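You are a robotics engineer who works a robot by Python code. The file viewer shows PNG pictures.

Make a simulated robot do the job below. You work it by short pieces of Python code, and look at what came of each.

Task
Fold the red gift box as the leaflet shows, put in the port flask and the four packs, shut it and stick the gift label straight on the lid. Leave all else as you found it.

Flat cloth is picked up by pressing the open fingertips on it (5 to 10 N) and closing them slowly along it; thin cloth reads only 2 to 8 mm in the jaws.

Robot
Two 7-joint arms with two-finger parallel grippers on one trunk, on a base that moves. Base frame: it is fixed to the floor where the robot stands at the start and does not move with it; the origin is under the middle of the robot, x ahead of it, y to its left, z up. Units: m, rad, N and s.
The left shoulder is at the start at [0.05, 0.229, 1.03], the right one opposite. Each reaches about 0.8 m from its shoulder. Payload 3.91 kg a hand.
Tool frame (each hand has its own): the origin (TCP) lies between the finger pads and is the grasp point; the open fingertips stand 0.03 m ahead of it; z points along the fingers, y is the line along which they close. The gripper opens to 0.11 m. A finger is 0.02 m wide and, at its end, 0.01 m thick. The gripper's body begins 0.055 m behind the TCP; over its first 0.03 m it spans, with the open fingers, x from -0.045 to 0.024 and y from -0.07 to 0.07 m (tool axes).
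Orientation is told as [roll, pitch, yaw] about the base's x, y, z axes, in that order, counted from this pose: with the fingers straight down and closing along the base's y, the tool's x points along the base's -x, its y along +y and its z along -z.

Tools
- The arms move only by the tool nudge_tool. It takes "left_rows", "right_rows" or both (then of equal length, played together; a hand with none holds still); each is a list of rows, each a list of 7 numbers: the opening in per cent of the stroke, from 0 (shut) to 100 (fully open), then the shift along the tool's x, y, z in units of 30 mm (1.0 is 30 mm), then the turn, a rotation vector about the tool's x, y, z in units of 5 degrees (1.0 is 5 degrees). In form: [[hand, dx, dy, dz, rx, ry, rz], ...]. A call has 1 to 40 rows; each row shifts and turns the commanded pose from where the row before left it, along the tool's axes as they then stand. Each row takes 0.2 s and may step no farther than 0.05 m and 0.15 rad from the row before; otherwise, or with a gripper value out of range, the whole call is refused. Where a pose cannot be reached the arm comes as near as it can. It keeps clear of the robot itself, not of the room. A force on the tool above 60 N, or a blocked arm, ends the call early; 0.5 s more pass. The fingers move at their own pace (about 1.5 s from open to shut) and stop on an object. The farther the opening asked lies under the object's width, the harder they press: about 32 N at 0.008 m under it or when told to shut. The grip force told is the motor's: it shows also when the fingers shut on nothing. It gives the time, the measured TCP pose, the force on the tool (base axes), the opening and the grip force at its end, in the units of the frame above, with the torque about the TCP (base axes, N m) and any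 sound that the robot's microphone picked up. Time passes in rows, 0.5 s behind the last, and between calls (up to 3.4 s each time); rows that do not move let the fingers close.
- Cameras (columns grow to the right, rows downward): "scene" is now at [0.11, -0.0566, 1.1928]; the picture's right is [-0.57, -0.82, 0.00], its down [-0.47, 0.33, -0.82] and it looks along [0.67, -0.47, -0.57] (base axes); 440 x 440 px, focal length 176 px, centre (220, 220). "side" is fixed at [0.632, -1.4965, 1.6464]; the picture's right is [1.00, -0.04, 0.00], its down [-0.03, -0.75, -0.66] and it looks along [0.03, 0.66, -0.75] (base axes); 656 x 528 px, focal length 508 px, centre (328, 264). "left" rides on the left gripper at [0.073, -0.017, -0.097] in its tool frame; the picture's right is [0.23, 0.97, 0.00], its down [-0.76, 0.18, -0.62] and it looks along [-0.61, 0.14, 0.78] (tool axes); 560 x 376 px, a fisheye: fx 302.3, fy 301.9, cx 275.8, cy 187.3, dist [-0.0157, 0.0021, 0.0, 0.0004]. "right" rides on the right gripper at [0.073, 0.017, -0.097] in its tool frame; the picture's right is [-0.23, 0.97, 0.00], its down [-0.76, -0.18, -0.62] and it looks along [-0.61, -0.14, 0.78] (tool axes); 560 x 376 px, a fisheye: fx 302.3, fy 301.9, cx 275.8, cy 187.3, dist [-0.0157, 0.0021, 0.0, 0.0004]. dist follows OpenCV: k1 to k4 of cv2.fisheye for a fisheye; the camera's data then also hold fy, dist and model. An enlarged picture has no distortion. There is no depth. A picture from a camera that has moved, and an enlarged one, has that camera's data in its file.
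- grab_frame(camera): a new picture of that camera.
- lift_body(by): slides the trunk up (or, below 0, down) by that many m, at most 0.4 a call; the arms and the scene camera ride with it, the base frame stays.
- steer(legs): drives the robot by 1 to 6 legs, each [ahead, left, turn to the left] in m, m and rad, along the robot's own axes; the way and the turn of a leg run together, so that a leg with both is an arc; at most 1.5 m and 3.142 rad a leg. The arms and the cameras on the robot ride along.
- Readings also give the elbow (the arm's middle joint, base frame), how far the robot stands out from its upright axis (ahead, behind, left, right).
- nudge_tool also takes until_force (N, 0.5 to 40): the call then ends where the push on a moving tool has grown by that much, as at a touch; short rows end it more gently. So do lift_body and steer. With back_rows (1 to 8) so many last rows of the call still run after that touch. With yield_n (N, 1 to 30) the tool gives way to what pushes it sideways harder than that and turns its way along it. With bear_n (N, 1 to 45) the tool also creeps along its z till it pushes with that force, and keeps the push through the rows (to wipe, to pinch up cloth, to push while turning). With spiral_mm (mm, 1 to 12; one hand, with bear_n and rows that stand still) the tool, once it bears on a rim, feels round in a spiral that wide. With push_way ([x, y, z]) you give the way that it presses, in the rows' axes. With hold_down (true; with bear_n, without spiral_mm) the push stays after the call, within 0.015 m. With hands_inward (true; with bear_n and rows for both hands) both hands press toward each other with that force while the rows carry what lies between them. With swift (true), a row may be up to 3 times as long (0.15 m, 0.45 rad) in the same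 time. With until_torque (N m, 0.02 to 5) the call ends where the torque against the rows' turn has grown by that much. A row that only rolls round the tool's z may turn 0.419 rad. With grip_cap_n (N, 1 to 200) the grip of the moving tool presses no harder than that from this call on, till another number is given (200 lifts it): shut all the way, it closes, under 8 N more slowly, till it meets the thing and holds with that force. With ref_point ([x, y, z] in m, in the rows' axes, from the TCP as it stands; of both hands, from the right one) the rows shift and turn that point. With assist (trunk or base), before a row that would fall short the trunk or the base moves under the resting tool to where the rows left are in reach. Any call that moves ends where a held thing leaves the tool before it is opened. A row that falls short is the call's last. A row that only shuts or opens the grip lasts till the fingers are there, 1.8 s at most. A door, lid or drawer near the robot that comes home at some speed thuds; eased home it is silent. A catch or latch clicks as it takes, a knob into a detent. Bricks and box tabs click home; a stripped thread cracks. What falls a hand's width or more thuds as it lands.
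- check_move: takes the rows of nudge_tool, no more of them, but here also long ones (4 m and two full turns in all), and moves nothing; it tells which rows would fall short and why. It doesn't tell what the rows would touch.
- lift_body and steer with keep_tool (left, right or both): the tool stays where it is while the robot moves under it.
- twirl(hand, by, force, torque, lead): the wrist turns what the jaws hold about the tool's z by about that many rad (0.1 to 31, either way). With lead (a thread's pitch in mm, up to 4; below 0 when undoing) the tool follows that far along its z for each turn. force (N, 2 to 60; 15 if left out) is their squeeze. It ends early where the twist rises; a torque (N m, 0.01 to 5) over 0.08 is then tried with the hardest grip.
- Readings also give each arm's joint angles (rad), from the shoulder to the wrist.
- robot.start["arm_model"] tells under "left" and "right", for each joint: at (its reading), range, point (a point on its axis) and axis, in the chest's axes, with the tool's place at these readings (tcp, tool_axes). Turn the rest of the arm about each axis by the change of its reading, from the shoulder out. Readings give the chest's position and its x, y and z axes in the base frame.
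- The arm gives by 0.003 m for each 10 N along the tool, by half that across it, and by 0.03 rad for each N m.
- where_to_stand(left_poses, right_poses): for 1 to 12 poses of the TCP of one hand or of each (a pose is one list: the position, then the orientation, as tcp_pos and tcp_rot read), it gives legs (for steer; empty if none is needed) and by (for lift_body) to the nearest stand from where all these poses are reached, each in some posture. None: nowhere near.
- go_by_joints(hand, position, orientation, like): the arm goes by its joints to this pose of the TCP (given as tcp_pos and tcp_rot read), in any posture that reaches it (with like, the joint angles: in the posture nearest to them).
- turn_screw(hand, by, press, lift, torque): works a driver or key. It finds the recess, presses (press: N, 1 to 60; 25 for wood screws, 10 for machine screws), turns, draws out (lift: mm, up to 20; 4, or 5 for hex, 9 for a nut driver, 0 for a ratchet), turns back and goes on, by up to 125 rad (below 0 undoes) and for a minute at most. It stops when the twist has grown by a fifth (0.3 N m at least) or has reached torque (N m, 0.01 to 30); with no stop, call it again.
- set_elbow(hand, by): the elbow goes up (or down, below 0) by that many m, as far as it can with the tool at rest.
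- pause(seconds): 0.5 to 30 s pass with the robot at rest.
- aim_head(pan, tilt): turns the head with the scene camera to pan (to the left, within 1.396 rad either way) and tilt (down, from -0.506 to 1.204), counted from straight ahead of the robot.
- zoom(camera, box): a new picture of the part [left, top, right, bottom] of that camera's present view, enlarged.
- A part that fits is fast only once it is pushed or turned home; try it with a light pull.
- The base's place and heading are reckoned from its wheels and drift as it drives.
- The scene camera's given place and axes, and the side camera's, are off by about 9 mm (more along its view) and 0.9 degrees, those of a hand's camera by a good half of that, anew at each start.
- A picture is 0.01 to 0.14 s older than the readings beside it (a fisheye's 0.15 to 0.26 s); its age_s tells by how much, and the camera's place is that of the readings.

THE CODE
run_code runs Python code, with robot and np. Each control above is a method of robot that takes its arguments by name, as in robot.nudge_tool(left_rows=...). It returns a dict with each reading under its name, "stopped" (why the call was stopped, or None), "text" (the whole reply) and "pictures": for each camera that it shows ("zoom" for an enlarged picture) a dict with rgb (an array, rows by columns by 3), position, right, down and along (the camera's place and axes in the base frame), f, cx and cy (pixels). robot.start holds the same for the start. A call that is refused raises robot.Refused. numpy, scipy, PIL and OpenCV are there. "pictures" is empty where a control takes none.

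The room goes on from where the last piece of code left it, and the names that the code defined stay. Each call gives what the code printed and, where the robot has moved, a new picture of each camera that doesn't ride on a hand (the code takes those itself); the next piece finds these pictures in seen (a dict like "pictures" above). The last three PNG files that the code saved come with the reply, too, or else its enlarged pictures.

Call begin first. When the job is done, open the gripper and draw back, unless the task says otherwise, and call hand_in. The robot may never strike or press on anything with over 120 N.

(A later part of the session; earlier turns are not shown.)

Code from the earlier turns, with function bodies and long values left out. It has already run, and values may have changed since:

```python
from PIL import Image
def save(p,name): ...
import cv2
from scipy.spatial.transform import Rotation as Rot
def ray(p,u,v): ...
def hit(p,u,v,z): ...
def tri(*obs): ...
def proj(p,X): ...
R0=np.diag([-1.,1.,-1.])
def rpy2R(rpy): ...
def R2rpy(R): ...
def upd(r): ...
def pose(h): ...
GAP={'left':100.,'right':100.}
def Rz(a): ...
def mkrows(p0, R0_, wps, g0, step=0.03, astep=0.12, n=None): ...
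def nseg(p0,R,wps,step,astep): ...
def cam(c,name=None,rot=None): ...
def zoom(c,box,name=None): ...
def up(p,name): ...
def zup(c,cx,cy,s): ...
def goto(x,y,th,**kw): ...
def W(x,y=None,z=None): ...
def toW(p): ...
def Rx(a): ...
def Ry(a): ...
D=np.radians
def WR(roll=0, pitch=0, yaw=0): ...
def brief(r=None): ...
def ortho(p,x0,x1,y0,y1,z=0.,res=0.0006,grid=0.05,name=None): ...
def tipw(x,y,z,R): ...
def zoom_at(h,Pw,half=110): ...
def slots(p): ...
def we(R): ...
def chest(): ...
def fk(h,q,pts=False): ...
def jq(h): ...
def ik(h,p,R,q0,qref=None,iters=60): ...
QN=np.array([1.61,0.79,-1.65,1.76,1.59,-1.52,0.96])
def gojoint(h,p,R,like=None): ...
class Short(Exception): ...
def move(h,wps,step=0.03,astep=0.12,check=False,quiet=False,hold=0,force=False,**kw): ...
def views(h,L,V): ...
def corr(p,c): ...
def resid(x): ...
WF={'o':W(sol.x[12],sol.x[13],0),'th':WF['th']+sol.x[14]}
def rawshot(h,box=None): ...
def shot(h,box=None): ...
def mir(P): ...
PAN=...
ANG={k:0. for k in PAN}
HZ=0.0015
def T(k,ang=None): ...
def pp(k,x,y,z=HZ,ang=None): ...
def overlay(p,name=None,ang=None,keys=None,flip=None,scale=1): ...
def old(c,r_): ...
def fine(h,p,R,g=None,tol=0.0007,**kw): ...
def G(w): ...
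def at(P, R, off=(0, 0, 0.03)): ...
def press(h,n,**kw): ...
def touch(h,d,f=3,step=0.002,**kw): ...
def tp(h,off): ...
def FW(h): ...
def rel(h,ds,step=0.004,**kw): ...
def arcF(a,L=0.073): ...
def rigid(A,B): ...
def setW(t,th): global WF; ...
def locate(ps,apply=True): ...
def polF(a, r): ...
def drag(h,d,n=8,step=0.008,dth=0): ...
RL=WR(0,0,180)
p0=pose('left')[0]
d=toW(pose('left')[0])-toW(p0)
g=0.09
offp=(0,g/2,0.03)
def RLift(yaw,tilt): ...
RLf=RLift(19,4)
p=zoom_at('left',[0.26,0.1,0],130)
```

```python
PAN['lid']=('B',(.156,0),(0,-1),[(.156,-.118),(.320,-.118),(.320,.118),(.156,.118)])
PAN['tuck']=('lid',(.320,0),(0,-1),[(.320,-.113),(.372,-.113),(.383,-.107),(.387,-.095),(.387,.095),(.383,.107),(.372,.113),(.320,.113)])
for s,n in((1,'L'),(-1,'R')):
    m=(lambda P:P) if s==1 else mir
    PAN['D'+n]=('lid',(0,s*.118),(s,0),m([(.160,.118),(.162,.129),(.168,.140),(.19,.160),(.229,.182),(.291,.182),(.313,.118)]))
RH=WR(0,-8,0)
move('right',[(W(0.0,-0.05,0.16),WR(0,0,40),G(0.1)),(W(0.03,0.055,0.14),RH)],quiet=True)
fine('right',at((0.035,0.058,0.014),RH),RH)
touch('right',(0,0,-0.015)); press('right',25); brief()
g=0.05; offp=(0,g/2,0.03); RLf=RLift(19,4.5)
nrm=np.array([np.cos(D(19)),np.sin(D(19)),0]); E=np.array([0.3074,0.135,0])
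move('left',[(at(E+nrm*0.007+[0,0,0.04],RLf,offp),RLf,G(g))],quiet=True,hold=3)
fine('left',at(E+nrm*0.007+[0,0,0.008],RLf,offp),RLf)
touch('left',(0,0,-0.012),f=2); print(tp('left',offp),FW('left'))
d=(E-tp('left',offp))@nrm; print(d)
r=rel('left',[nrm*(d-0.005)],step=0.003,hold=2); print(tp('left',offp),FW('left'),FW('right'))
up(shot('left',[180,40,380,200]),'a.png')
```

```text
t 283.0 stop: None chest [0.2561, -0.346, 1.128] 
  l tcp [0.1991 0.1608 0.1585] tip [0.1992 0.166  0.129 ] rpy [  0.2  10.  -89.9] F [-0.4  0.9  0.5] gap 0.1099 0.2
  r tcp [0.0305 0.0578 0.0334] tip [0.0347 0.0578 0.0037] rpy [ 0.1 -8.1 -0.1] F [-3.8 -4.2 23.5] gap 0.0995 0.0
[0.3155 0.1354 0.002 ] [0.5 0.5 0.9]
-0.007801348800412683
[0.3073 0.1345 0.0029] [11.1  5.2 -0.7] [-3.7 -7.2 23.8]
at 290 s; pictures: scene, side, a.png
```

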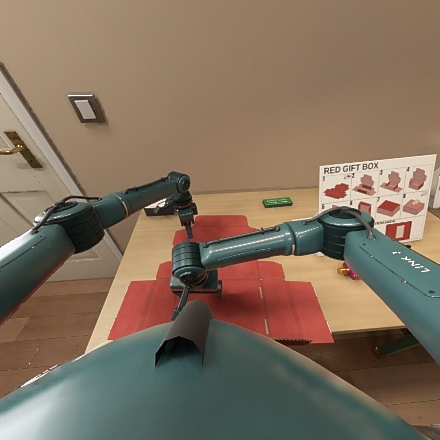

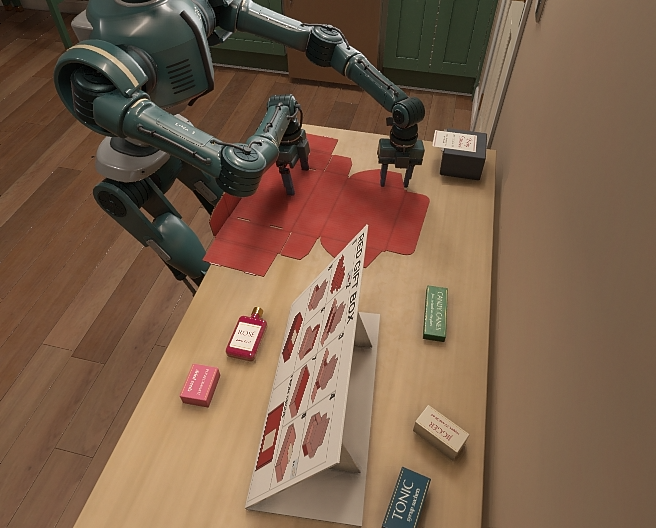

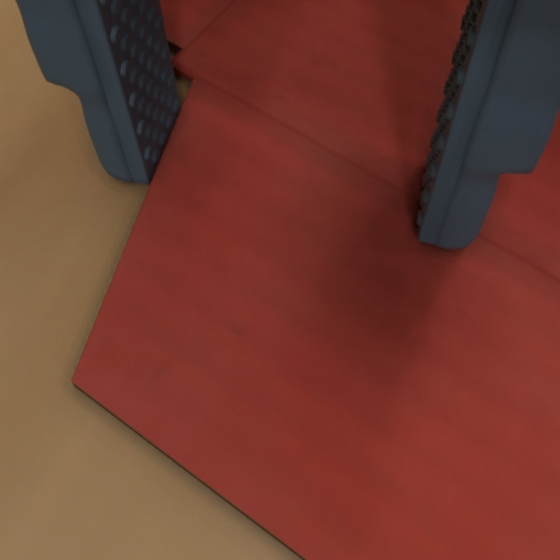

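```python
def arcB(a,L=0.223): return np.array([L*np.cos(D(a)),0,L*np.sin(D(a))])
ds=[arcB(a)-arcB(0) for a in (1.5,3,6,9,12)]
r=rel('left',ds,step=0.02); print(r['stopped'],tp('left',offp),FW('left'),FW('right'))
ANG['B']=9;ANG['lid']=5
overlay(shot('side',[225,120,455,300]),'b.png');
```

```text
None [0.2973 0.1309 0.0487] [0.3 0.  0.2] [-3.3 -3.8 24.3]
at 291 s; pictures: scene, side, b.png
```

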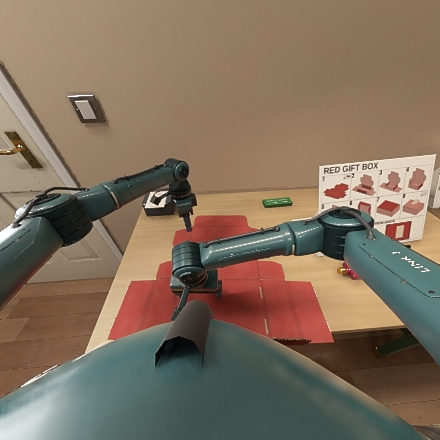

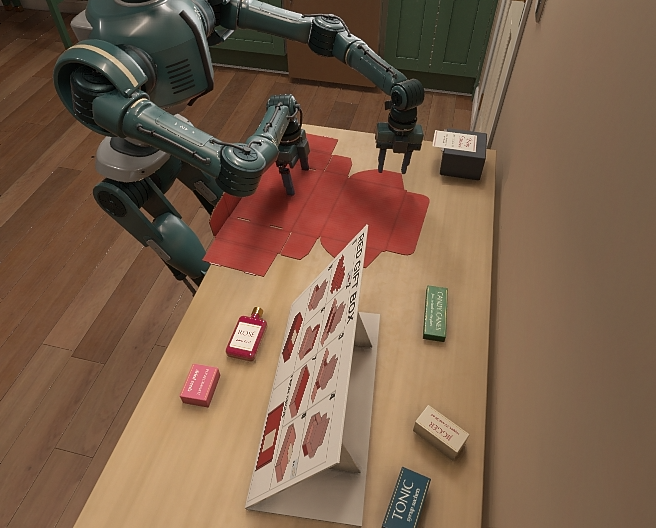

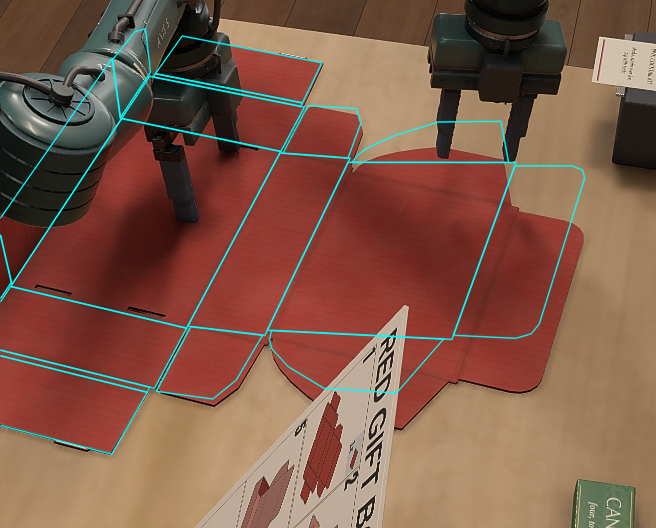

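```python
ANG['B']=0;ANG['lid']=0
g=0.07; offp=(0,g/2,0.03); RLf=RLift(19,3.5)
move('left',[(at(E+nrm*0.007+[0,0,0.02],RLf,offp),RLf,G(g))],quiet=True,hold=3)
fine('left',at(E+nrm*0.006+[0,0,0.008],RLf,offp),RLf)
touch('left',(0,0,-0.012),f=3); print(tp('left',offp),FW('left'))
r=rel('left',[(0,0,-0.001)],hold=2); print(tp('left',offp),FW('left'))
d=(E-tp('left',offp))@nrm; print(d)
r=rel('left',[nrm*(d-0.004)+[0,0,-0.0005]],step=0.003,hold=2); print(tp('left',offp),FW('left'),FW('right'))
a=shot('left',[200,60,320,180])['rgb'][::-1,::-1]
r=rel('left',[arcB(a_)-arcB(0) for a_ in (0.5,1,1.5,2)],step=0.02,hold=2); print(tp('left',offp),FW('left'),FW('right'))
b=shot('left',[200,60,320,180])['rgb'][::-1,::-1]
Image.fromarray(np.hstack([a,b])).save('a.png')
```

```text
[ 0.3156  0.1378 -0.    ] [-0.4 -0.7  0.8]
[ 0.3155  0.1378 -0.    ] [-1.1  0.9  2.2]
-0.00853944430741108
[0.3083 0.1351 0.0017] [8.8 2.8 0.6] [-4.6 -4.3 25.3]
[0.3073 0.1335 0.0068] [11.5  0.8  0.4] [-4.5 -4.4 25.3]
at 299 s; pictures: scene, side, a.png
```

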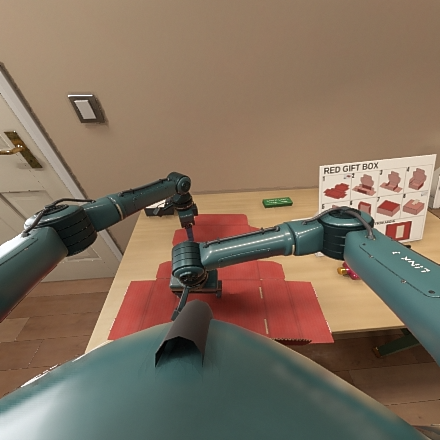

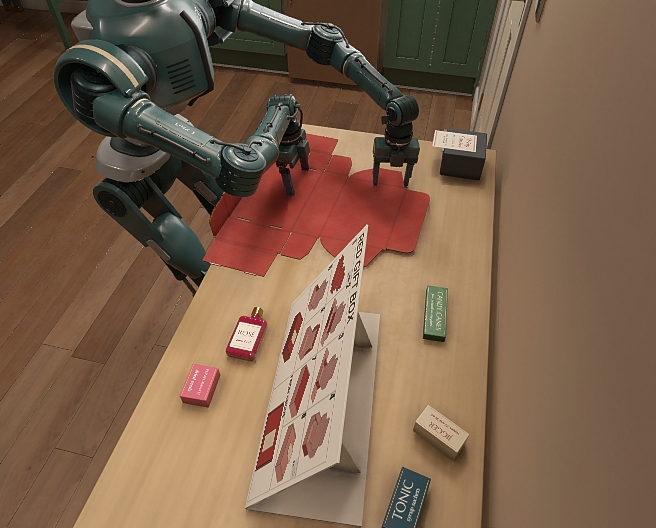

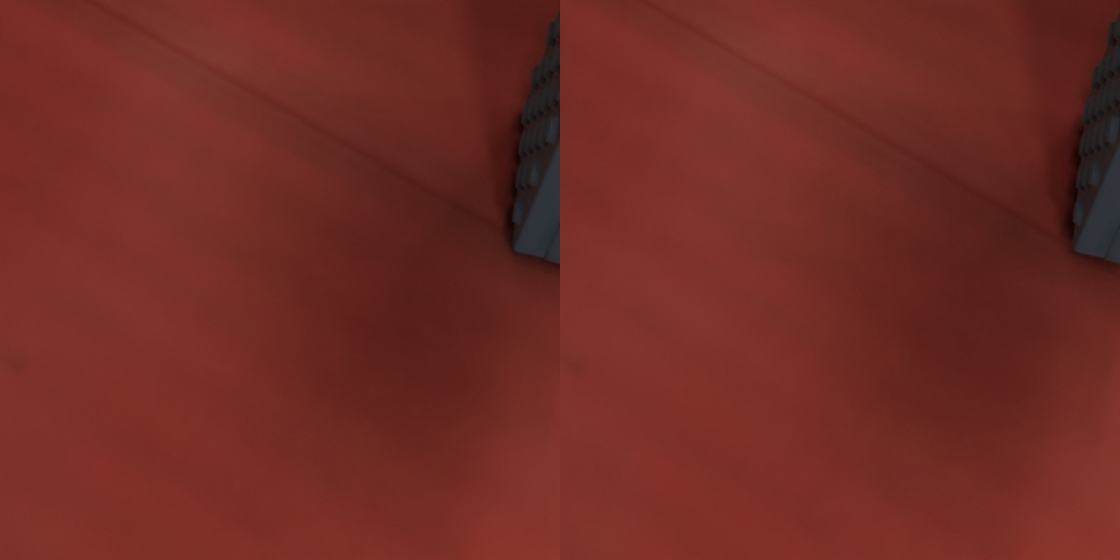

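```python
a0=2
for a1 in (4,7,11,16):
    r=rel('left',[arcB(a_)-arcB(a0) for a_ in np.linspace(a0,a1,6)[1:]],step=0.02,hold=2); print(a1,tp('left',offp),FW('left'),FW('right')); a0=a1
    if FW('left')[0]<2.5: break
up(shot('left'),'a.png')
ANG['B']=12;ANG['lid']=5
overlay(shot('side',[225,120,455,300]),'b.png');
```

```text
4 [0.3067 0.1344 0.0143] [11.4  2.4 -0.3] [-3.8 -4.2 25.1]
7 [0.3055 0.1358 0.0264] [11.   3.1  0.7] [-4.6 -4.5 25.8]
11 [0.3016 0.1354 0.0435] [8.7 1.7 0.7] [-3.1 -4.3 26. ]
16 [0.2987 0.1347 0.0619] [9.2 3.9 0.7] [-3.3 -4.9 26. ]
at 305 s; pictures: scene, side, a.png, b.png
```

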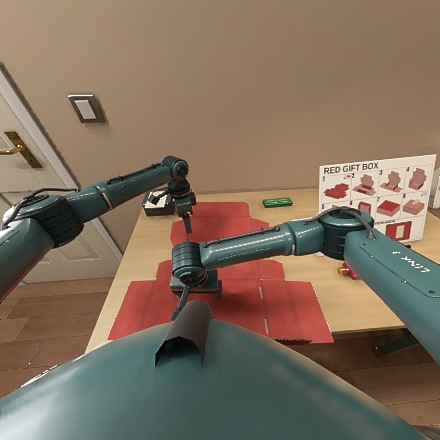

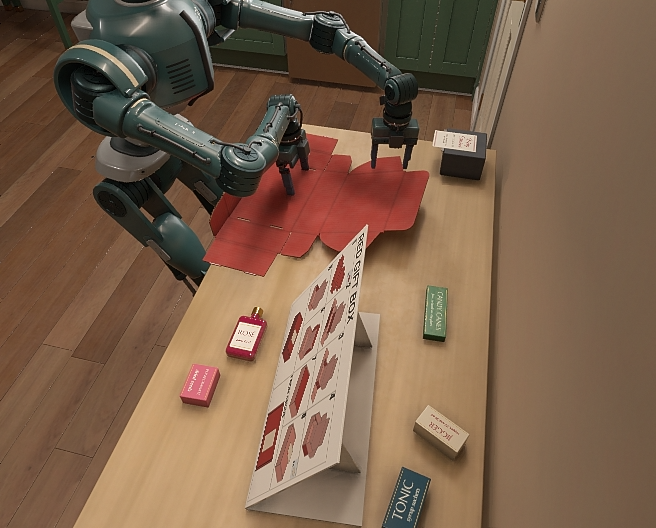

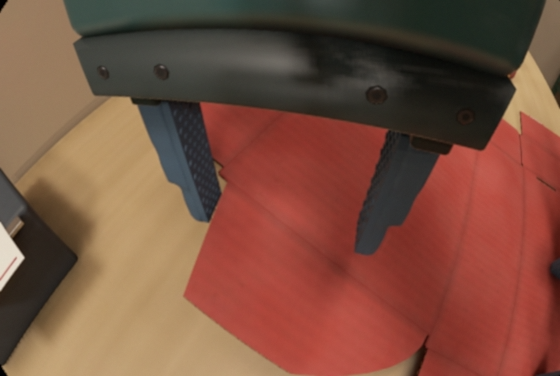

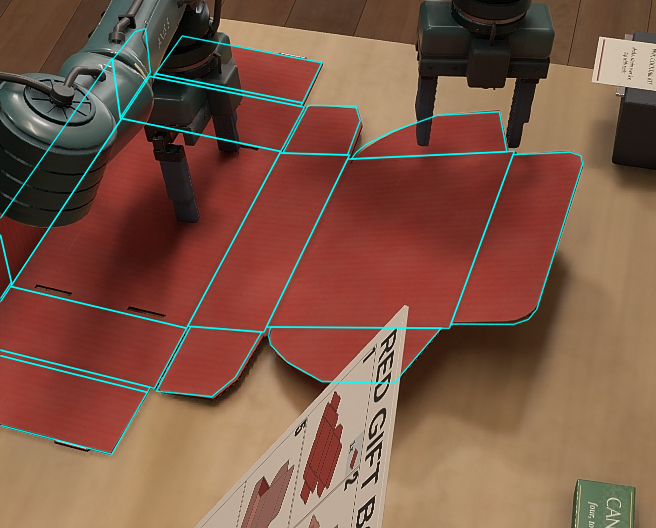

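```python
for k in range(11):
    t=tp('left',offp); v=t-np.array([0.084,t[1],0.0015]); a=np.degrees(np.arctan2(v[2],v[0])); L=np.linalg.norm(v)
    F=FW('left'); er=v/L; Fr=F@er; M=F[0]*v[2]-F[2]*v[0]
    print(round(a,1),round(L,4),'Fr',round(Fr,1),'M',round(M,2),F)
    if a>63 or np.linalg.norm(F)<1.2: break
    dr=np.clip((Fr-5.0)*0.0003,-0.0012,0.0012)
    r=rel('left',[arcB(a+5*s,L+dr*s)-arcB(a,L) for s in np.linspace(0,1,6)[1:]],step=0.02,hold=2)
ANG['B']=55;ANG['lid']=12
up(shot('left'),'a.png')
overlay(shot('side',[225,70,455,290]),'b.png');
```

```text
15.7 0.2231 Fr 9.0 M 0.41 [9.2 3.9 0.7]
20.2 0.2189 Fr -0.1 M 0.11 [ 0.1 -0.1 -0.5]
at 307 s; pictures: scene, side, a.png, b.png
```

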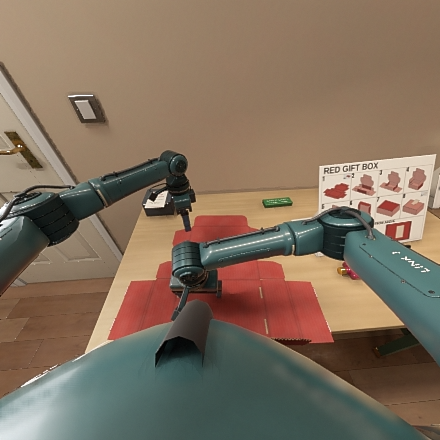

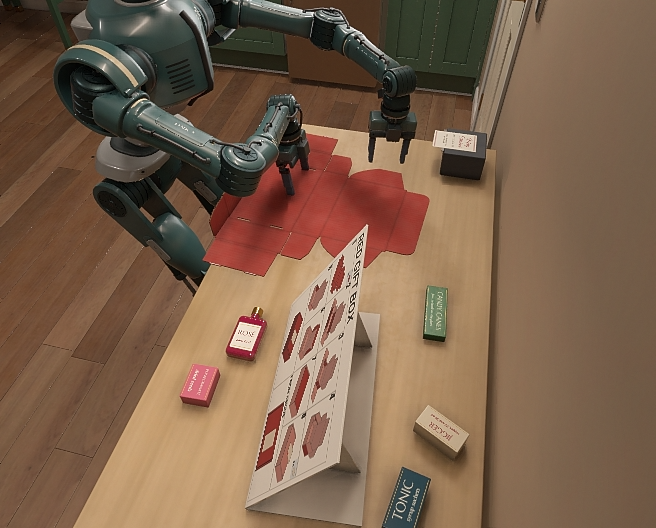

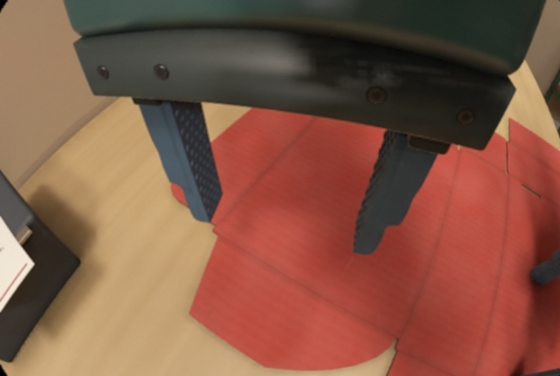

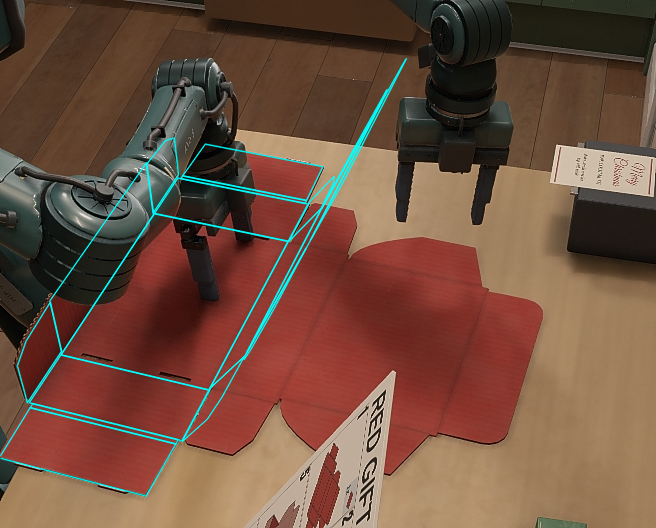

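```python
ANG['B']=0;ANG['lid']=0
move('left',[(at(E+nrm*0.012+[0,0,0.03],RLf,offp),RLf,G(g))],quiet=True)
fine('left',at(E+nrm*0.006+[0,0,0.008],RLf,offp),RLf)
touch('left',(0,0,-0.012),f=3)
r=rel('left',[(0,0,-0.0012)]); print(tp('left',offp),FW('left'))
d=(E-tp('left',offp))@nrm; print(d)
r=rel('left',[nrm*(d-0.0045)+[0,0,-0.001]],step=0.003,hold=2); print(tp('left',offp),FW('left'),FW('right'))
def Rax(ax,deg): return Rot.from_rotvec((Rz(WF['th'])@np.array(ax,float))*D(deg)).as_matrix()
def path(h,off,steps,**kw):
    # steps: (shift of the tool point in work axes, extra rotation matrix) relative to now
    t=tp(h,off); R=pose(h)[1]
    return move(h,[(at(t+d,Q@R,off),Q@R) for d,Q in steps],quiet=True,**kw)
st=[(arcB(a)-arcB(0),Rax(nrm,-tw)) for a,tw in((1,0),(2,0),(3,2),(4,6),(5,10),(6,14),(7,18),(8,22),(10,24))]
r=path('left',offp,st,step=0.025); print(tp('left',offp),FW('left'),FW('right'))
up(shot('left',[260,40,420,200]),'a.png')
```

```text
[0.3135 0.1355 0.001 ] [0.5 0.5 1.3]
-0.005951653160566678
[0.3075 0.1339 0.0001] [11.1  2.6  0.8] [-3.4 -4.  25.2]
[0.3035 0.1352 0.0382] [8.7 1.9 0.7] [-4.2 -3.4 25.3]
at 315 s; pictures: scene, side, a.png
```

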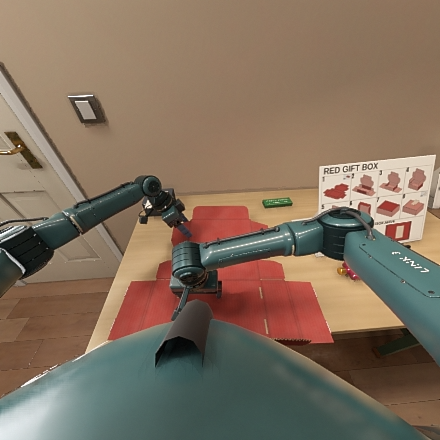

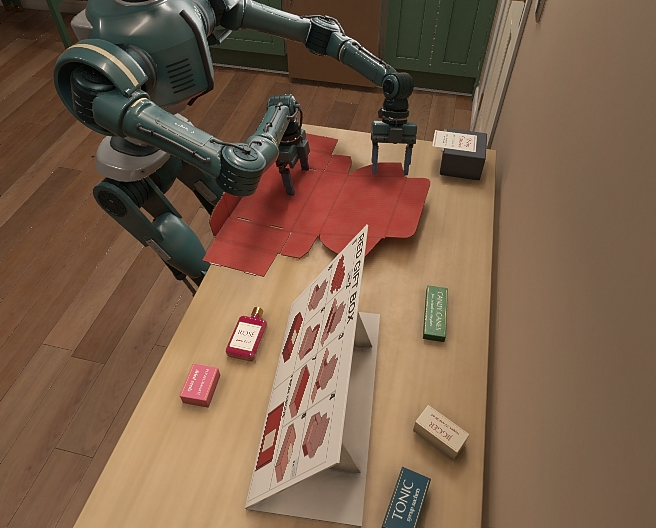

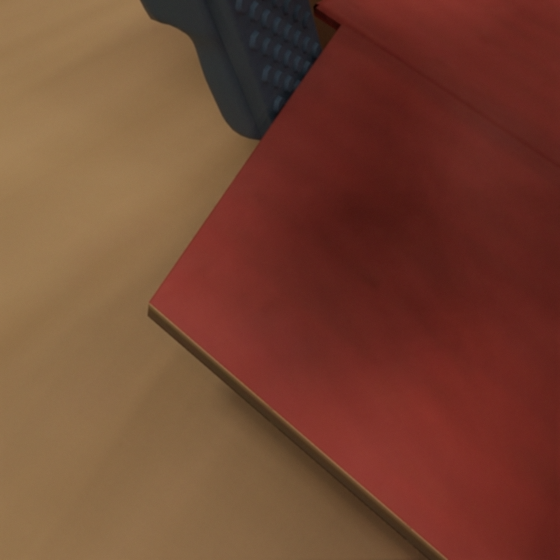

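```python
for k in range(8):
    t=tp('left',offp); v=t-np.array([0.084,t[1],0.0015]); a=np.degrees(np.arctan2(v[2],v[0])); L=np.linalg.norm(v)
    F=FW('left'); er=v/L; Fr=F@er; M=F[0]*v[2]-F[2]*v[0]
    print(round(a,1),round(L,4),'Fr',round(Fr,1),'M',round(M,2),F)
    if a>62 or np.linalg.norm(F)<1.0: break
    dr=np.clip((Fr-(8 if a<25 else 4))*0.0003,-0.002,0.0)-0.0005
    r=rel('left',[arcB(a+8*s,L+dr*s)-arcB(a,L) for s in np.linspace(0,1,6)[1:]],step=0.02)
ANG['B']=55;ANG['lid']=12
up(shot('left'),'a.png')
overlay(shot('side',[225,70,455,290]),'b.png');
```

```text
9.5 0.2226 Fr 8.7 M 0.17 [8.7 1.9 0.7]
18.0 0.2218 Fr 7.7 M 0.35 [7.8 1.5 0.9]
25.8 0.2192 Fr 6.3 M 0.28 [6.2 2.3 1.6]
33.5 0.2182 Fr 3.0 M 0.39 [ 3.5 -0.2  0.2]
42.1 0.2169 Fr 2.6 M 0.37 [3.1 1.8 0.5]
49.6 0.2155 Fr 1.5 M 0.26 [1.9 0.9 0.4]
57.6 0.2154 Fr 1.3 M 0.28 [1.8 0.6 0.4]
66.0 0.2138 Fr -0.7 M 0.09 [ 0.1 -1.1 -0.8]
at 324 s; pictures: scene, side, a.png, b.png
```

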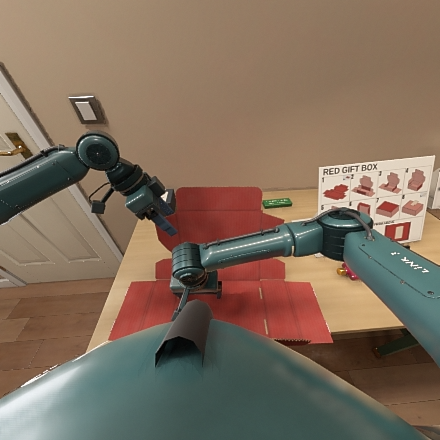

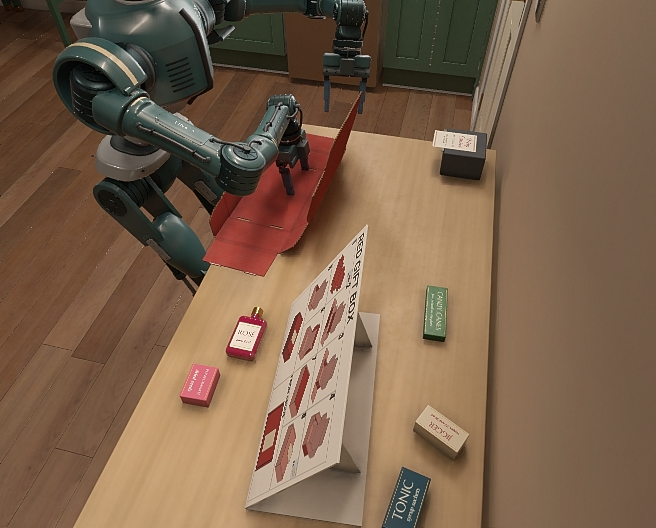

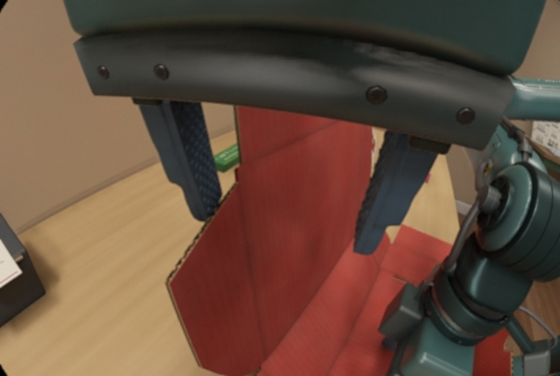

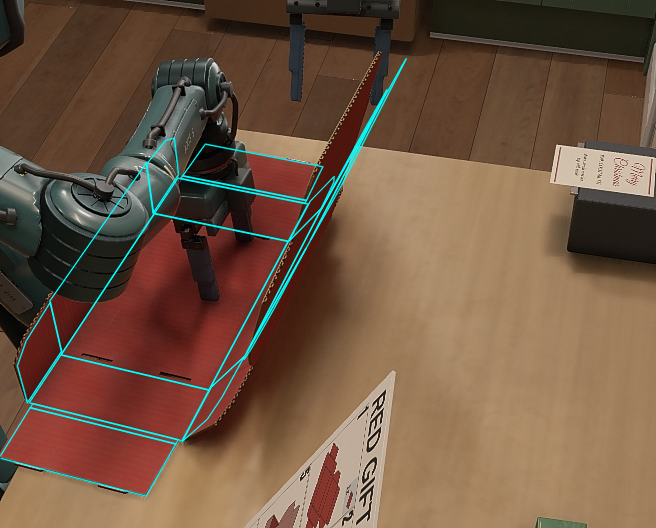

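```python
t=tp('left',offp); v=t-np.array([0.084,t[1],0.0015]); a=np.degrees(np.arctan2(v[2],v[0])); L=np.linalg.norm(v)
r=rel('left',[arcB(b,L2)-arcB(a,L) for b,L2 in((58,0.215),(50,0.217),(42,0.221),(34,0.224),(28,0.227),(24,0.233),(24,0.245))],step=0.012,hold=2); brief()
r=rel('left',[(0,0.02,0.06),(-0.05,0.09,0.12)],step=0.02,hold=2)
ANG['B']=22;ANG['lid']=3
overlay(shot('side',[225,70,455,290]),'b.png'); overlay(shot('left'),'a.png',scale=2);
```

```text
t 328.2 stop: None chest [0.2548, -0.3458, 1.1279] 
  l tcp [0.2733 0.1335 0.1316] tip [0.2755 0.1214 0.1042] rpy [ -3.8 -23.9 -70.4] F [-0.4 -0.4  0.3] gap 0.0702 0.1
  r tcp [0.0303 0.0581 0.0333] tip [0.0345 0.0581 0.0036] rpy [ 0.  -8.   0.1] F [-2.7 -4.  25.3] gap 0.0995 0.0
at 331 s; pictures: scene, side, b.png, a.png
```

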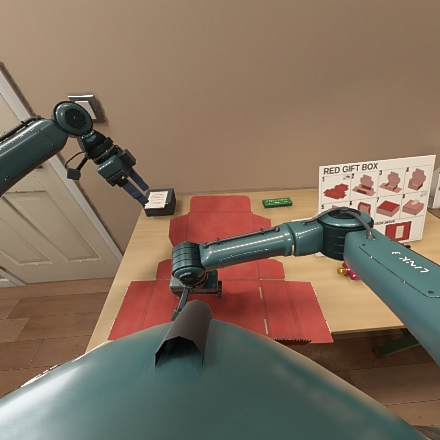

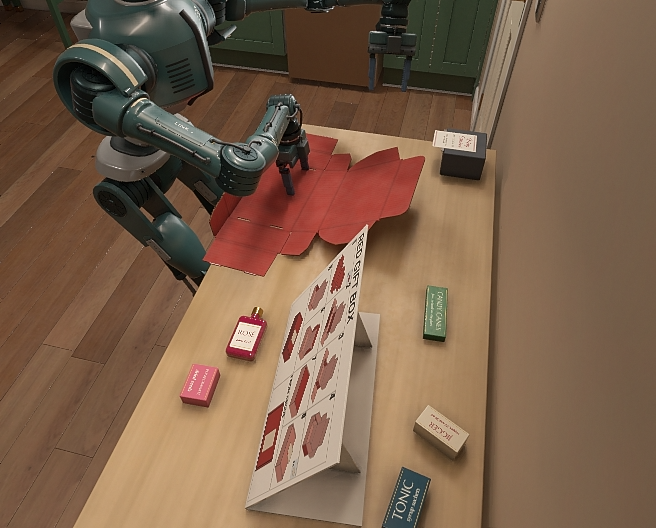

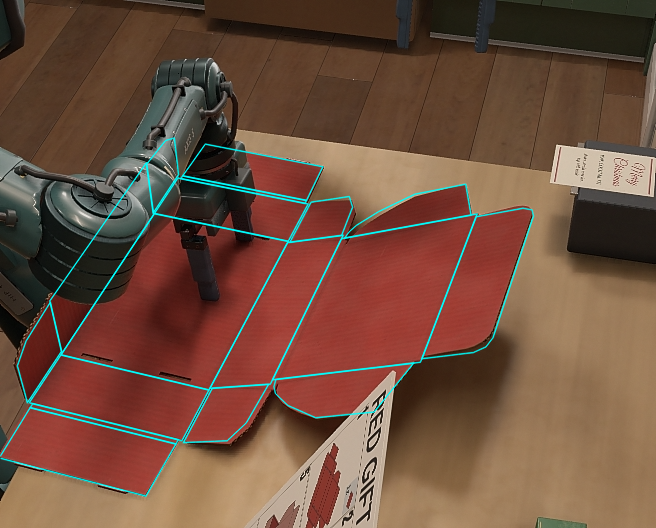

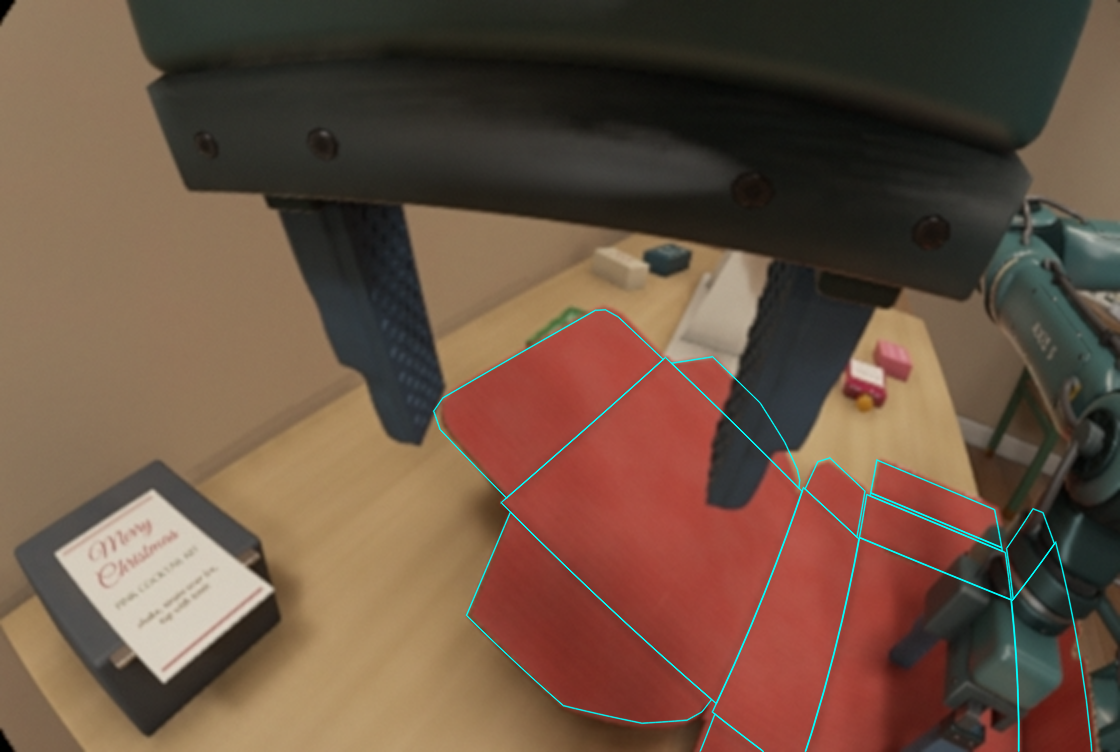

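```python
ANG['B']=21;ANG['lid']=4
from matplotlib.path import Path as MPath
```

```text
Traceback (most recent call last):
  File "code48", line 3, in <module>
    from matplotlib.path import Path as MPath
ModuleNotFoundError: No module named 'matplotlib'
at 331 s; pictures: none, as the robot has not moved
```

```python
ANG['B']=21;ANG['lid']=4
def samp(k,d=0.005):
    P=np.array(PAN[k][3]); out=[]
    for i in range(len(P)):
        a,b=P[i],P[(i+1)%len(P)]; out+=list(np.linspace(a,b,max(2,int(np.linalg.norm(b-a)/0.003))))
    lo,hi=P.min(0),P.max(0)
    for x in np.arange(lo[0],hi[0],d):
        for y in np.arange(lo[1],hi[1],d):
            if cv2.pointPolygonTest(np.float32(P*1000),(float(x*1000),float(y*1000)),False)>0: out.append((x,y))
    out=np.array(out); return np.c_[out,np.full(len(out),HZ)]
SAMP={k:samp(k) for k in PAN}
def gboxes(h,g):
    B={}
    for s,n in((1,'+'),(-1,'-')):
        yy=lambda a,b:sorted([s*(g/2+a),s*(g/2+b)])
        B['tip'+n]=([-.01,.01],yy(0,.01),[.004,.03]); B['fin'+n]=([-.012,.012],yy(0,.0145),[-.042,.004]); B['blk'+n]=([-.013,.013],yy(0,.016),[-.055,-.042])
    B['palm']=([-.024,.024],[-.07,.07],[-.085,-.055]); B['body']=([-.028,.028],[-.066,.066],[-.125,-.085]); B['pod']=([-.048,-.02],[-.03,.03],[-.125,-.065])
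    B['wrist']=([-.043,.043],[-.043,.043],[-.235,-.125])
    cy=-.017 if h=='left' else .017
    B['cam']=([.058,.105],[cy-.024,cy+.024],[-.13,-.085]); B['stalk']=([.03,.08],[cy-.012,cy+.012],[-.145,-.11])
    return B
def clear(h,p,R,g,ang=None,thr=0.008,skip=(),q=None):
    ang=ang or ANG; pw=toW(p); Rw=Rz(WF['th']).T@R; out=[]
    B=gboxes(h,g)
    for k in PAN:
        Rk,tk=T(k,ang); X=SAMP[k]@Rk.T+tk; Q=(X-pw)@Rw
        for n,b in B.items():
            b=np.array(b); dd=np.abs(Q-b.mean(1))-(b[:,1]-b[:,0])/2
            d=(np.linalg.norm(np.maximum(dd,0),axis=1)+np.minimum(dd.max(1),0)).min()-0.0015
            if d<thr and not any(n.startswith(a) and (c=='*' or k==c) for a,c in skip): out.append((n,k,round(d*1000)))
        if q is not None:
            P=fk(h,q,True)[2]; e=toW(P[3]); w=toW(P[5]); s=np.clip((X-e)@(w-e)/((w-e)@(w-e)),0,1)
            d=np.linalg.norm(X-e-s[:,None]*(w-e),axis=1).min()-0.052
            if d<thr: out.append(('arm',k,round(d*1000)))
    for n,b in B.items():
        C=np.array([[x,y,z] for x in b[0] for y in b[1] for z in b[2]])@Rw.T+pw
        if C[:,2].min()<thr and not any(n.startswith(a) and c in('*','table') for a,c in skip): out.append((n,'table',round(C[:,2].min()*1000)))
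    return out
def axes(z,x):
    z=np.array(z,float);z/=np.linalg.norm(z);x=np.array(x,float);x-=z*(x@z);x/=np.linalg.norm(x)
    return Rz(WF['th'])@np.stack([x,np.cross(z,x),z],1)
def sim(h,L,q=None,thr=0.008,skip=()):
    q=jq(h) if q is None else q
    for lab,p,R,g,ang in L:
        q,e,a=ik(h,p,R,q,iters=30)
        print(lab,q.round(2),'ERR %.3f %.2f'%(e,a) if e>0.002 or a>0.02 else '',clear(h,p,R,g,{**ANG,**ang},thr,skip,q))
    return q
def sideB(b,l,g,r=0.135,y=0.112,gap=0.0):
    ang={**ANG,'B':b,'lid':l}; th=D(b+l); er=np.array([np.cos(th),0,np.sin(th)])
    R=axes(np.array([0,-1,0])-0.15*er,er)
    P=pp('lid',0.084+r,y,-gap,ang)
    return at(P,R,(0,-g/2,0.03)),R
L=[]
for b,l,g_,y,gp in[(21,4,.08,.21,.008),(21,4,.08,.112,.008),(35,12,.08,.112,0),(50,14,.06,.112,0),(70,14,.03,.112,0),(90,14,.03,.112,0),(105,14,.03,.112,0)]:
    p,R=sideB(b,l,g_,y=y,gap=gp); L.append(((b,y),p,R,g_,{'B':b,'lid':l}))
p0,R0_=pose('left'); 
from scipy.spatial.transform import Slerp
sl=Slerp([0,1],Rot.from_matrix([R0_,L[0][2]]))
L=[(s,p0+(L[0][1]-p0)*s,sl(s).as_matrix(),0.08,{}) for s in (0.25,0.5,0.75)]+L
print(jq('left')); sim('left',L)
RH=WR(0,-15,0); print(clear('right',at((-0.02,0.0,0.003),RH),RH,0.1,{**ANG,'B':105,'lid':14},thr=0.02,skip=[('tip','base')]))
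```

```text
[ 1.375  0.827 -1.101  1.494  1.702 -1.573 -0.59 ]
0.25 [ 1.07  1.01 -0.96  1.7   1.72 -1.15 -1.19]  []
0.5 [ 0.57  0.91 -0.5   1.62  1.87 -1.07 -2.07]  []
0.75 [ 0.45  0.49 -0.03  1.29  1.8  -1.55 -2.9 ]  []
(21, 0.21) [ 0.69  0.34  0.04  0.7   1.68 -1.98 -2.98] ERR 0.000 0.77 []
(21, 0.112) [ 0.59  0.18  0.01  0.94  1.65 -1.82 -2.98] ERR 0.000 0.64 [('tip-', 'lid', 8), ('tip-', 'DL', 8), ('fin-', 'DL', 8), ('blk-', 'DL', 8)]
(35, 0.112) [ 0.42  0.17  0.09  1.34  1.63 -1.82 -2.98] ERR 0.000 0.79 [('tip-', 'lid', 0), ('tip-', 'DL', 0), ('fin-', 'DL', 0), ('blk-', 'DL', 0)]
(50, 0.112) [ 0.32  0.16  0.13  1.54  1.62 -1.81 -2.98] ERR 0.000 0.99 [('tip-', 'lid', 0), ('tip-', 'DL', 0), ('fin-', 'DL', 0), ('blk-', 'DL', 0)]
(70, 0.112) [ 0.2   0.15  0.17  1.73  1.61 -1.79 -2.98] ERR 0.000 1.26 [('tip-', 'lid', 0), ('tip-', 'DL', 0), ('fin-', 'DL', 0), ('blk-', 'DL', 0)]
(90, 0.112) [ 0.03  0.11  0.24  1.93  1.61 -1.78 -2.98] ERR 0.001 1.58 [('tip-', 'lid', 0), ('tip-', 'DL', 0), ('fin-', 'DL', 0), ('blk-', 'DL', 0)]
(105, 0.112) [-0.11  0.06  0.28  2.02  1.61 -1.78 -2.98] ERR 0.001 1.89 [('tip-', 'lid', 0), ('tip-', 'DL', 0), ('fin-', 'DL', 0), ('blk-', 'DL', 0)]
[('palm', 'F', 19), ('wrist', 'lid', 16), ('wrist', 'tuck', 0), ('tip+', 'table', 0), ('tip-', 'table', 0)]
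at 331 s; pictures: none, as the robot has not moved
```

```python
def sideB(b,l,g,r=0.135,y=0.112,gap=0.0,tilt=0.2):
    ang={**ANG,'B':b,'lid':l}; th=D(b+l); er=np.array([np.cos(th),0,np.sin(th)])
    R=axes(np.array([0,-1,0])-tilt*er,-er)
    P=pp('lid',0.084+r,y,-gap,ang)
    return at(P,R,(0,g/2,0.03)),R
def interp(p0,Ra,p1,Rb,g,n=3,ang={}):
    sl=Slerp([0,1],Rot.from_matrix([Ra,Rb])); return [(round(s,2),p0+(p1-p0)*s,sl(s).as_matrix(),g,ang) for s in np.linspace(0,1,n+2)[1:-1]]
L=[]
for b,l,g_,y,gp in[(21,4,.08,.21,.008),(21,4,.08,.112,.008),(35,12,.08,.112,0),(50,14,.06,.112,0),(70,14,.03,.112,0),(90,14,.03,.112,0),(105,14,.03,.112,0)]:
    p,R=sideB(b,l,g_,y=y,gap=gp); L.append(((b,y),p,R,g_,{'B':b,'lid':l}))
L=interp(*pose('left'),L[0][1],L[0][2],0.08)+L
sim('left',L,skip=[('tip','lid'),('tip','DL'),('fin','DL'),('blk','DL')]);
for x,pt in((-0.02,-15),(-0.035,-15),(-0.03,-20)):
    RH=WR(0,pt,0); p=at((x,0.0,0.003),RH); q,e,a=ik('right',p,RH,jq('right')); print(q.round(2),e,clear('right',p,RH,0.1,{**ANG,'B':100,'lid':14},thr=0.025,skip=[('tip','*')],q=q))
    move('right',[(p,RH)],check=True)
```

```text
0.25 [ 1.27  0.84 -1.11  1.35  1.94 -1.51 -0.64]  []
0.5 [ 1.05  0.78 -0.94  1.18  2.08 -1.58 -0.67]  []
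0.75 [ 0.87  0.66 -0.72  0.95  2.13 -1.7  -0.68]  []
(21, 0.21) [ 0.79  0.5  -0.51  0.63  2.13 -1.86 -0.7 ]  []
(21, 0.112) [ 0.68  0.38 -0.46  0.89  2.05 -1.66 -0.56]  [('palm', 'DL', 7)]
(35, 0.112) [ 0.5   0.5  -0.38  1.33  2.03 -1.52 -0.71]  [('palm', 'DL', 7)]
(50, 0.112) [ 0.38  0.56 -0.32  1.54  2.   -1.44 -0.91]  [('palm', 'DL', 7)]
(70, 0.112) [ 0.23  0.6  -0.23  1.75  1.95 -1.36 -1.17]  [('palm', 'DL', 7)]
(90, 0.112) [-0.    0.61 -0.11  1.96  1.91 -1.28 -1.48]  [('palm', 'DL', 7)]
(105, 0.112) [-0.19  0.56 -0.02  2.06  1.87 -1.26 -1.79]  [('palm', 'DL', 7)]
[ 1.17  0.25 -1.82  2.15  0.81 -1.61  1.98] 2.482534153247273e-16 [('fin+', 'base', 22), ('fin-', 'base', 22), ('palm', 'F', 19), ('arm', 'lid', -15), ('arm', 'tuck', -19), ('arm', 'DR', -11)]
every row is in reach
[ 1.16  0.23 -1.84  2.18  0.8  -1.64  2.02] 2.2887833992611187e-16 [('fin+', 'base', 22), ('fin-', 'base', 22), ('fin+', 'F', 18), ('blk+', 'F', 16), ('fin-', 'F', 18), ('blk-', 'F', 16), ('palm', 'F', 5), ('arm', 'lid', -8), ('arm', 'tuck', -12), ('arm', 'DR', -7)]
every row is in reach
[ 1.12  0.22 -1.86  2.19  0.68 -1.7   2.04] 1.5700924586837752e-16 [('fin+', 'base', 20), ('fin-', 'base', 20), ('fin+', 'F', 18), ('blk+', 'F', 13), ('fin-', 'F', 18), ('blk-', 'F', 13), ('palm', 'F', 2), ('arm', 'lid', -1), ('arm', 'tuck', -2), ('arm', 'DR', -7), ('fin+', 'table', 23), ('fin-', 'table', 23)]
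every row is in reach
at 331 s; pictures: scene, side
```

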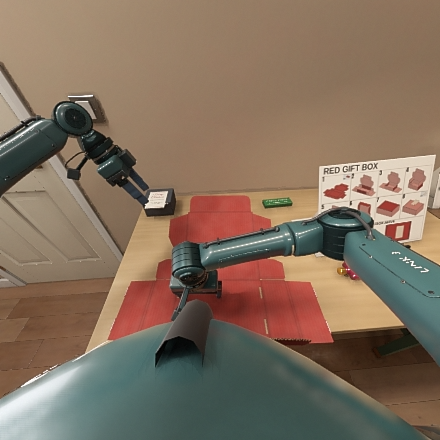

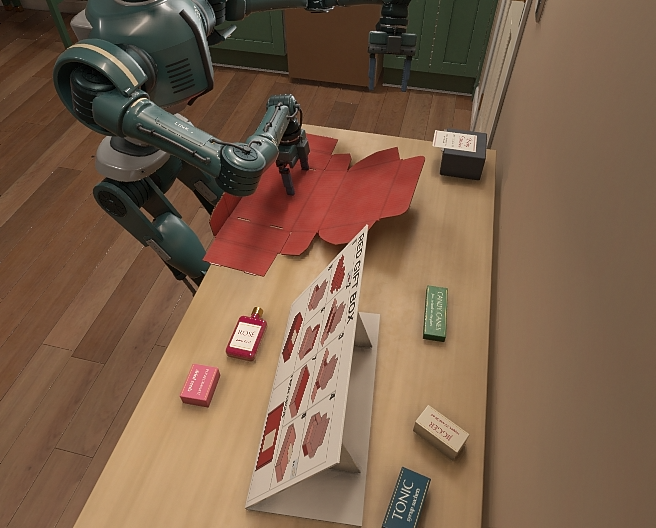

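```python
rel('right',[(0,0,0.015)],step=0.01)
RH=WR(0,-15,0)
fine('right',at((-0.015,0.01,0.016),RH),RH)
touch('right',(0,0,-0.018)); r=rel('right',[(0,0,-0.007)],hold=2); brief()
p,R=sideB(21,4,.08,y=0.215,gap=0.01)
move('left',[(p+[0,0,0.02],R,G(0.08))],quiet=True); fine('left',p,R)
overlay(shot('left'),'a.png',scale=2,keys=['B','lid','DL','eBL','tuck']); brief()
```

```text
t 336.7 stop: None chest [0.2557, -0.3468, 1.1207] 
  l tcp [0.2232 0.225  0.2489] tip [0.2254 0.2128 0.2216] rpy [ -3.8 -24.  -70.4] F [-0.8  0.5  1.2] gap 0.0702 0.0
  r tcp [-0.0222  0.0111  0.0349] tip [-0.0145  0.0111  0.0059] rpy [ -0.  -14.9   0. ] F [-0.7 -2.8 19. ] gap 0.0999 0.0
t 342.2 stop: None chest [0.2562, -0.346, 1.1201] 
  l tcp [0.2022 0.2436 0.0829] tip [0.1968 0.2142 0.0804] rpy [-84.8 -24.6 -12.5] F [-0.6  0.3 -0.1] gap 0.0802 0.0
  r tcp [-0.0221  0.0112  0.0349] tip [-0.0144  0.0112  0.0059] rpy [ -0.  -14.9   0. ] F [-0.  -4.4 17.1] gap 0.0999 0.0
at 342 s; pictures: scene, side, a.png
```

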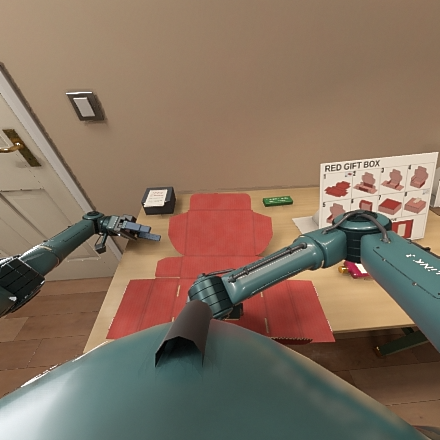

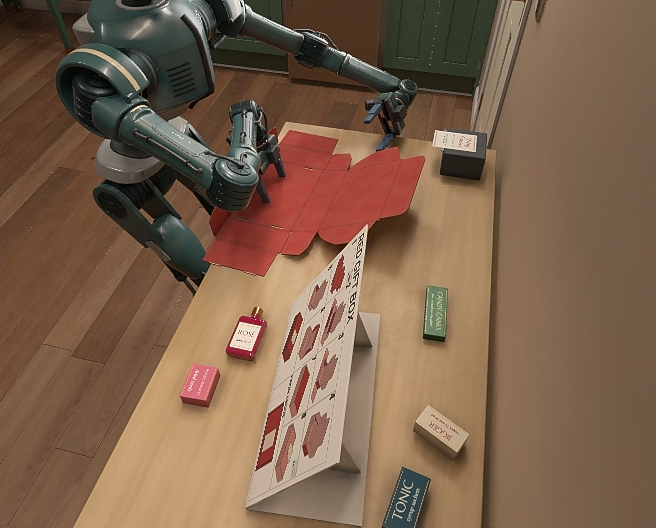

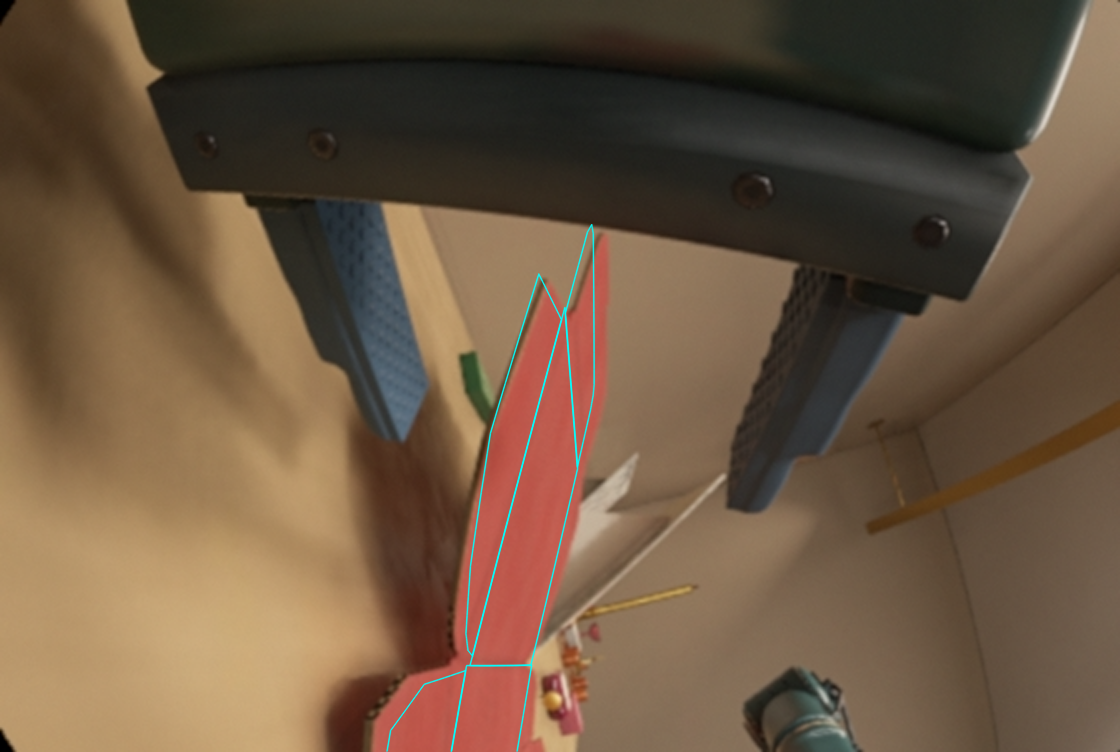

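```python
p,R=sideB(21,4,.08,y=0.112,gap=0.008); move('left',[(p,R)],step=0.015,quiet=True)
wp=[]
for b,l,g_ in[(24,8,.08),(32,12,.08),(42,14,.07),(52,14,.06),(62,14,.05),(72,14,.04),(80,14,.03),(88,14,.03)]:
    p,R=sideB(b,l,g_); wp.append((p,R,G(g_)))
r=move('left',wp,step=0.01,astep=0.06,hold=2)
ANG['B']=88;ANG['lid']=14
overlay(shot('side',[205,70,435,290]),'b.png'); overlay(shot('left'),'a.png',scale=2);
```

```text
t 349.8 stop: None chest [0.2563, -0.346, 1.1204] 
  l tcp [0.0591 0.1418 0.1385] tip [0.0604 0.1124 0.1328] rpy [  47.3  -73.7 -135.8] F [ 1.6  0.5 -0.6] gap 0.03 0.6
  r tcp [-0.0221  0.0113  0.0349] tip [-0.0144  0.0113  0.0059] rpy [ -0.  -14.9   0. ] F [-0.9 -3.3 17. ] gap 0.0999 0.0
at 350 s; pictures: scene, side, b.png, a.png
```

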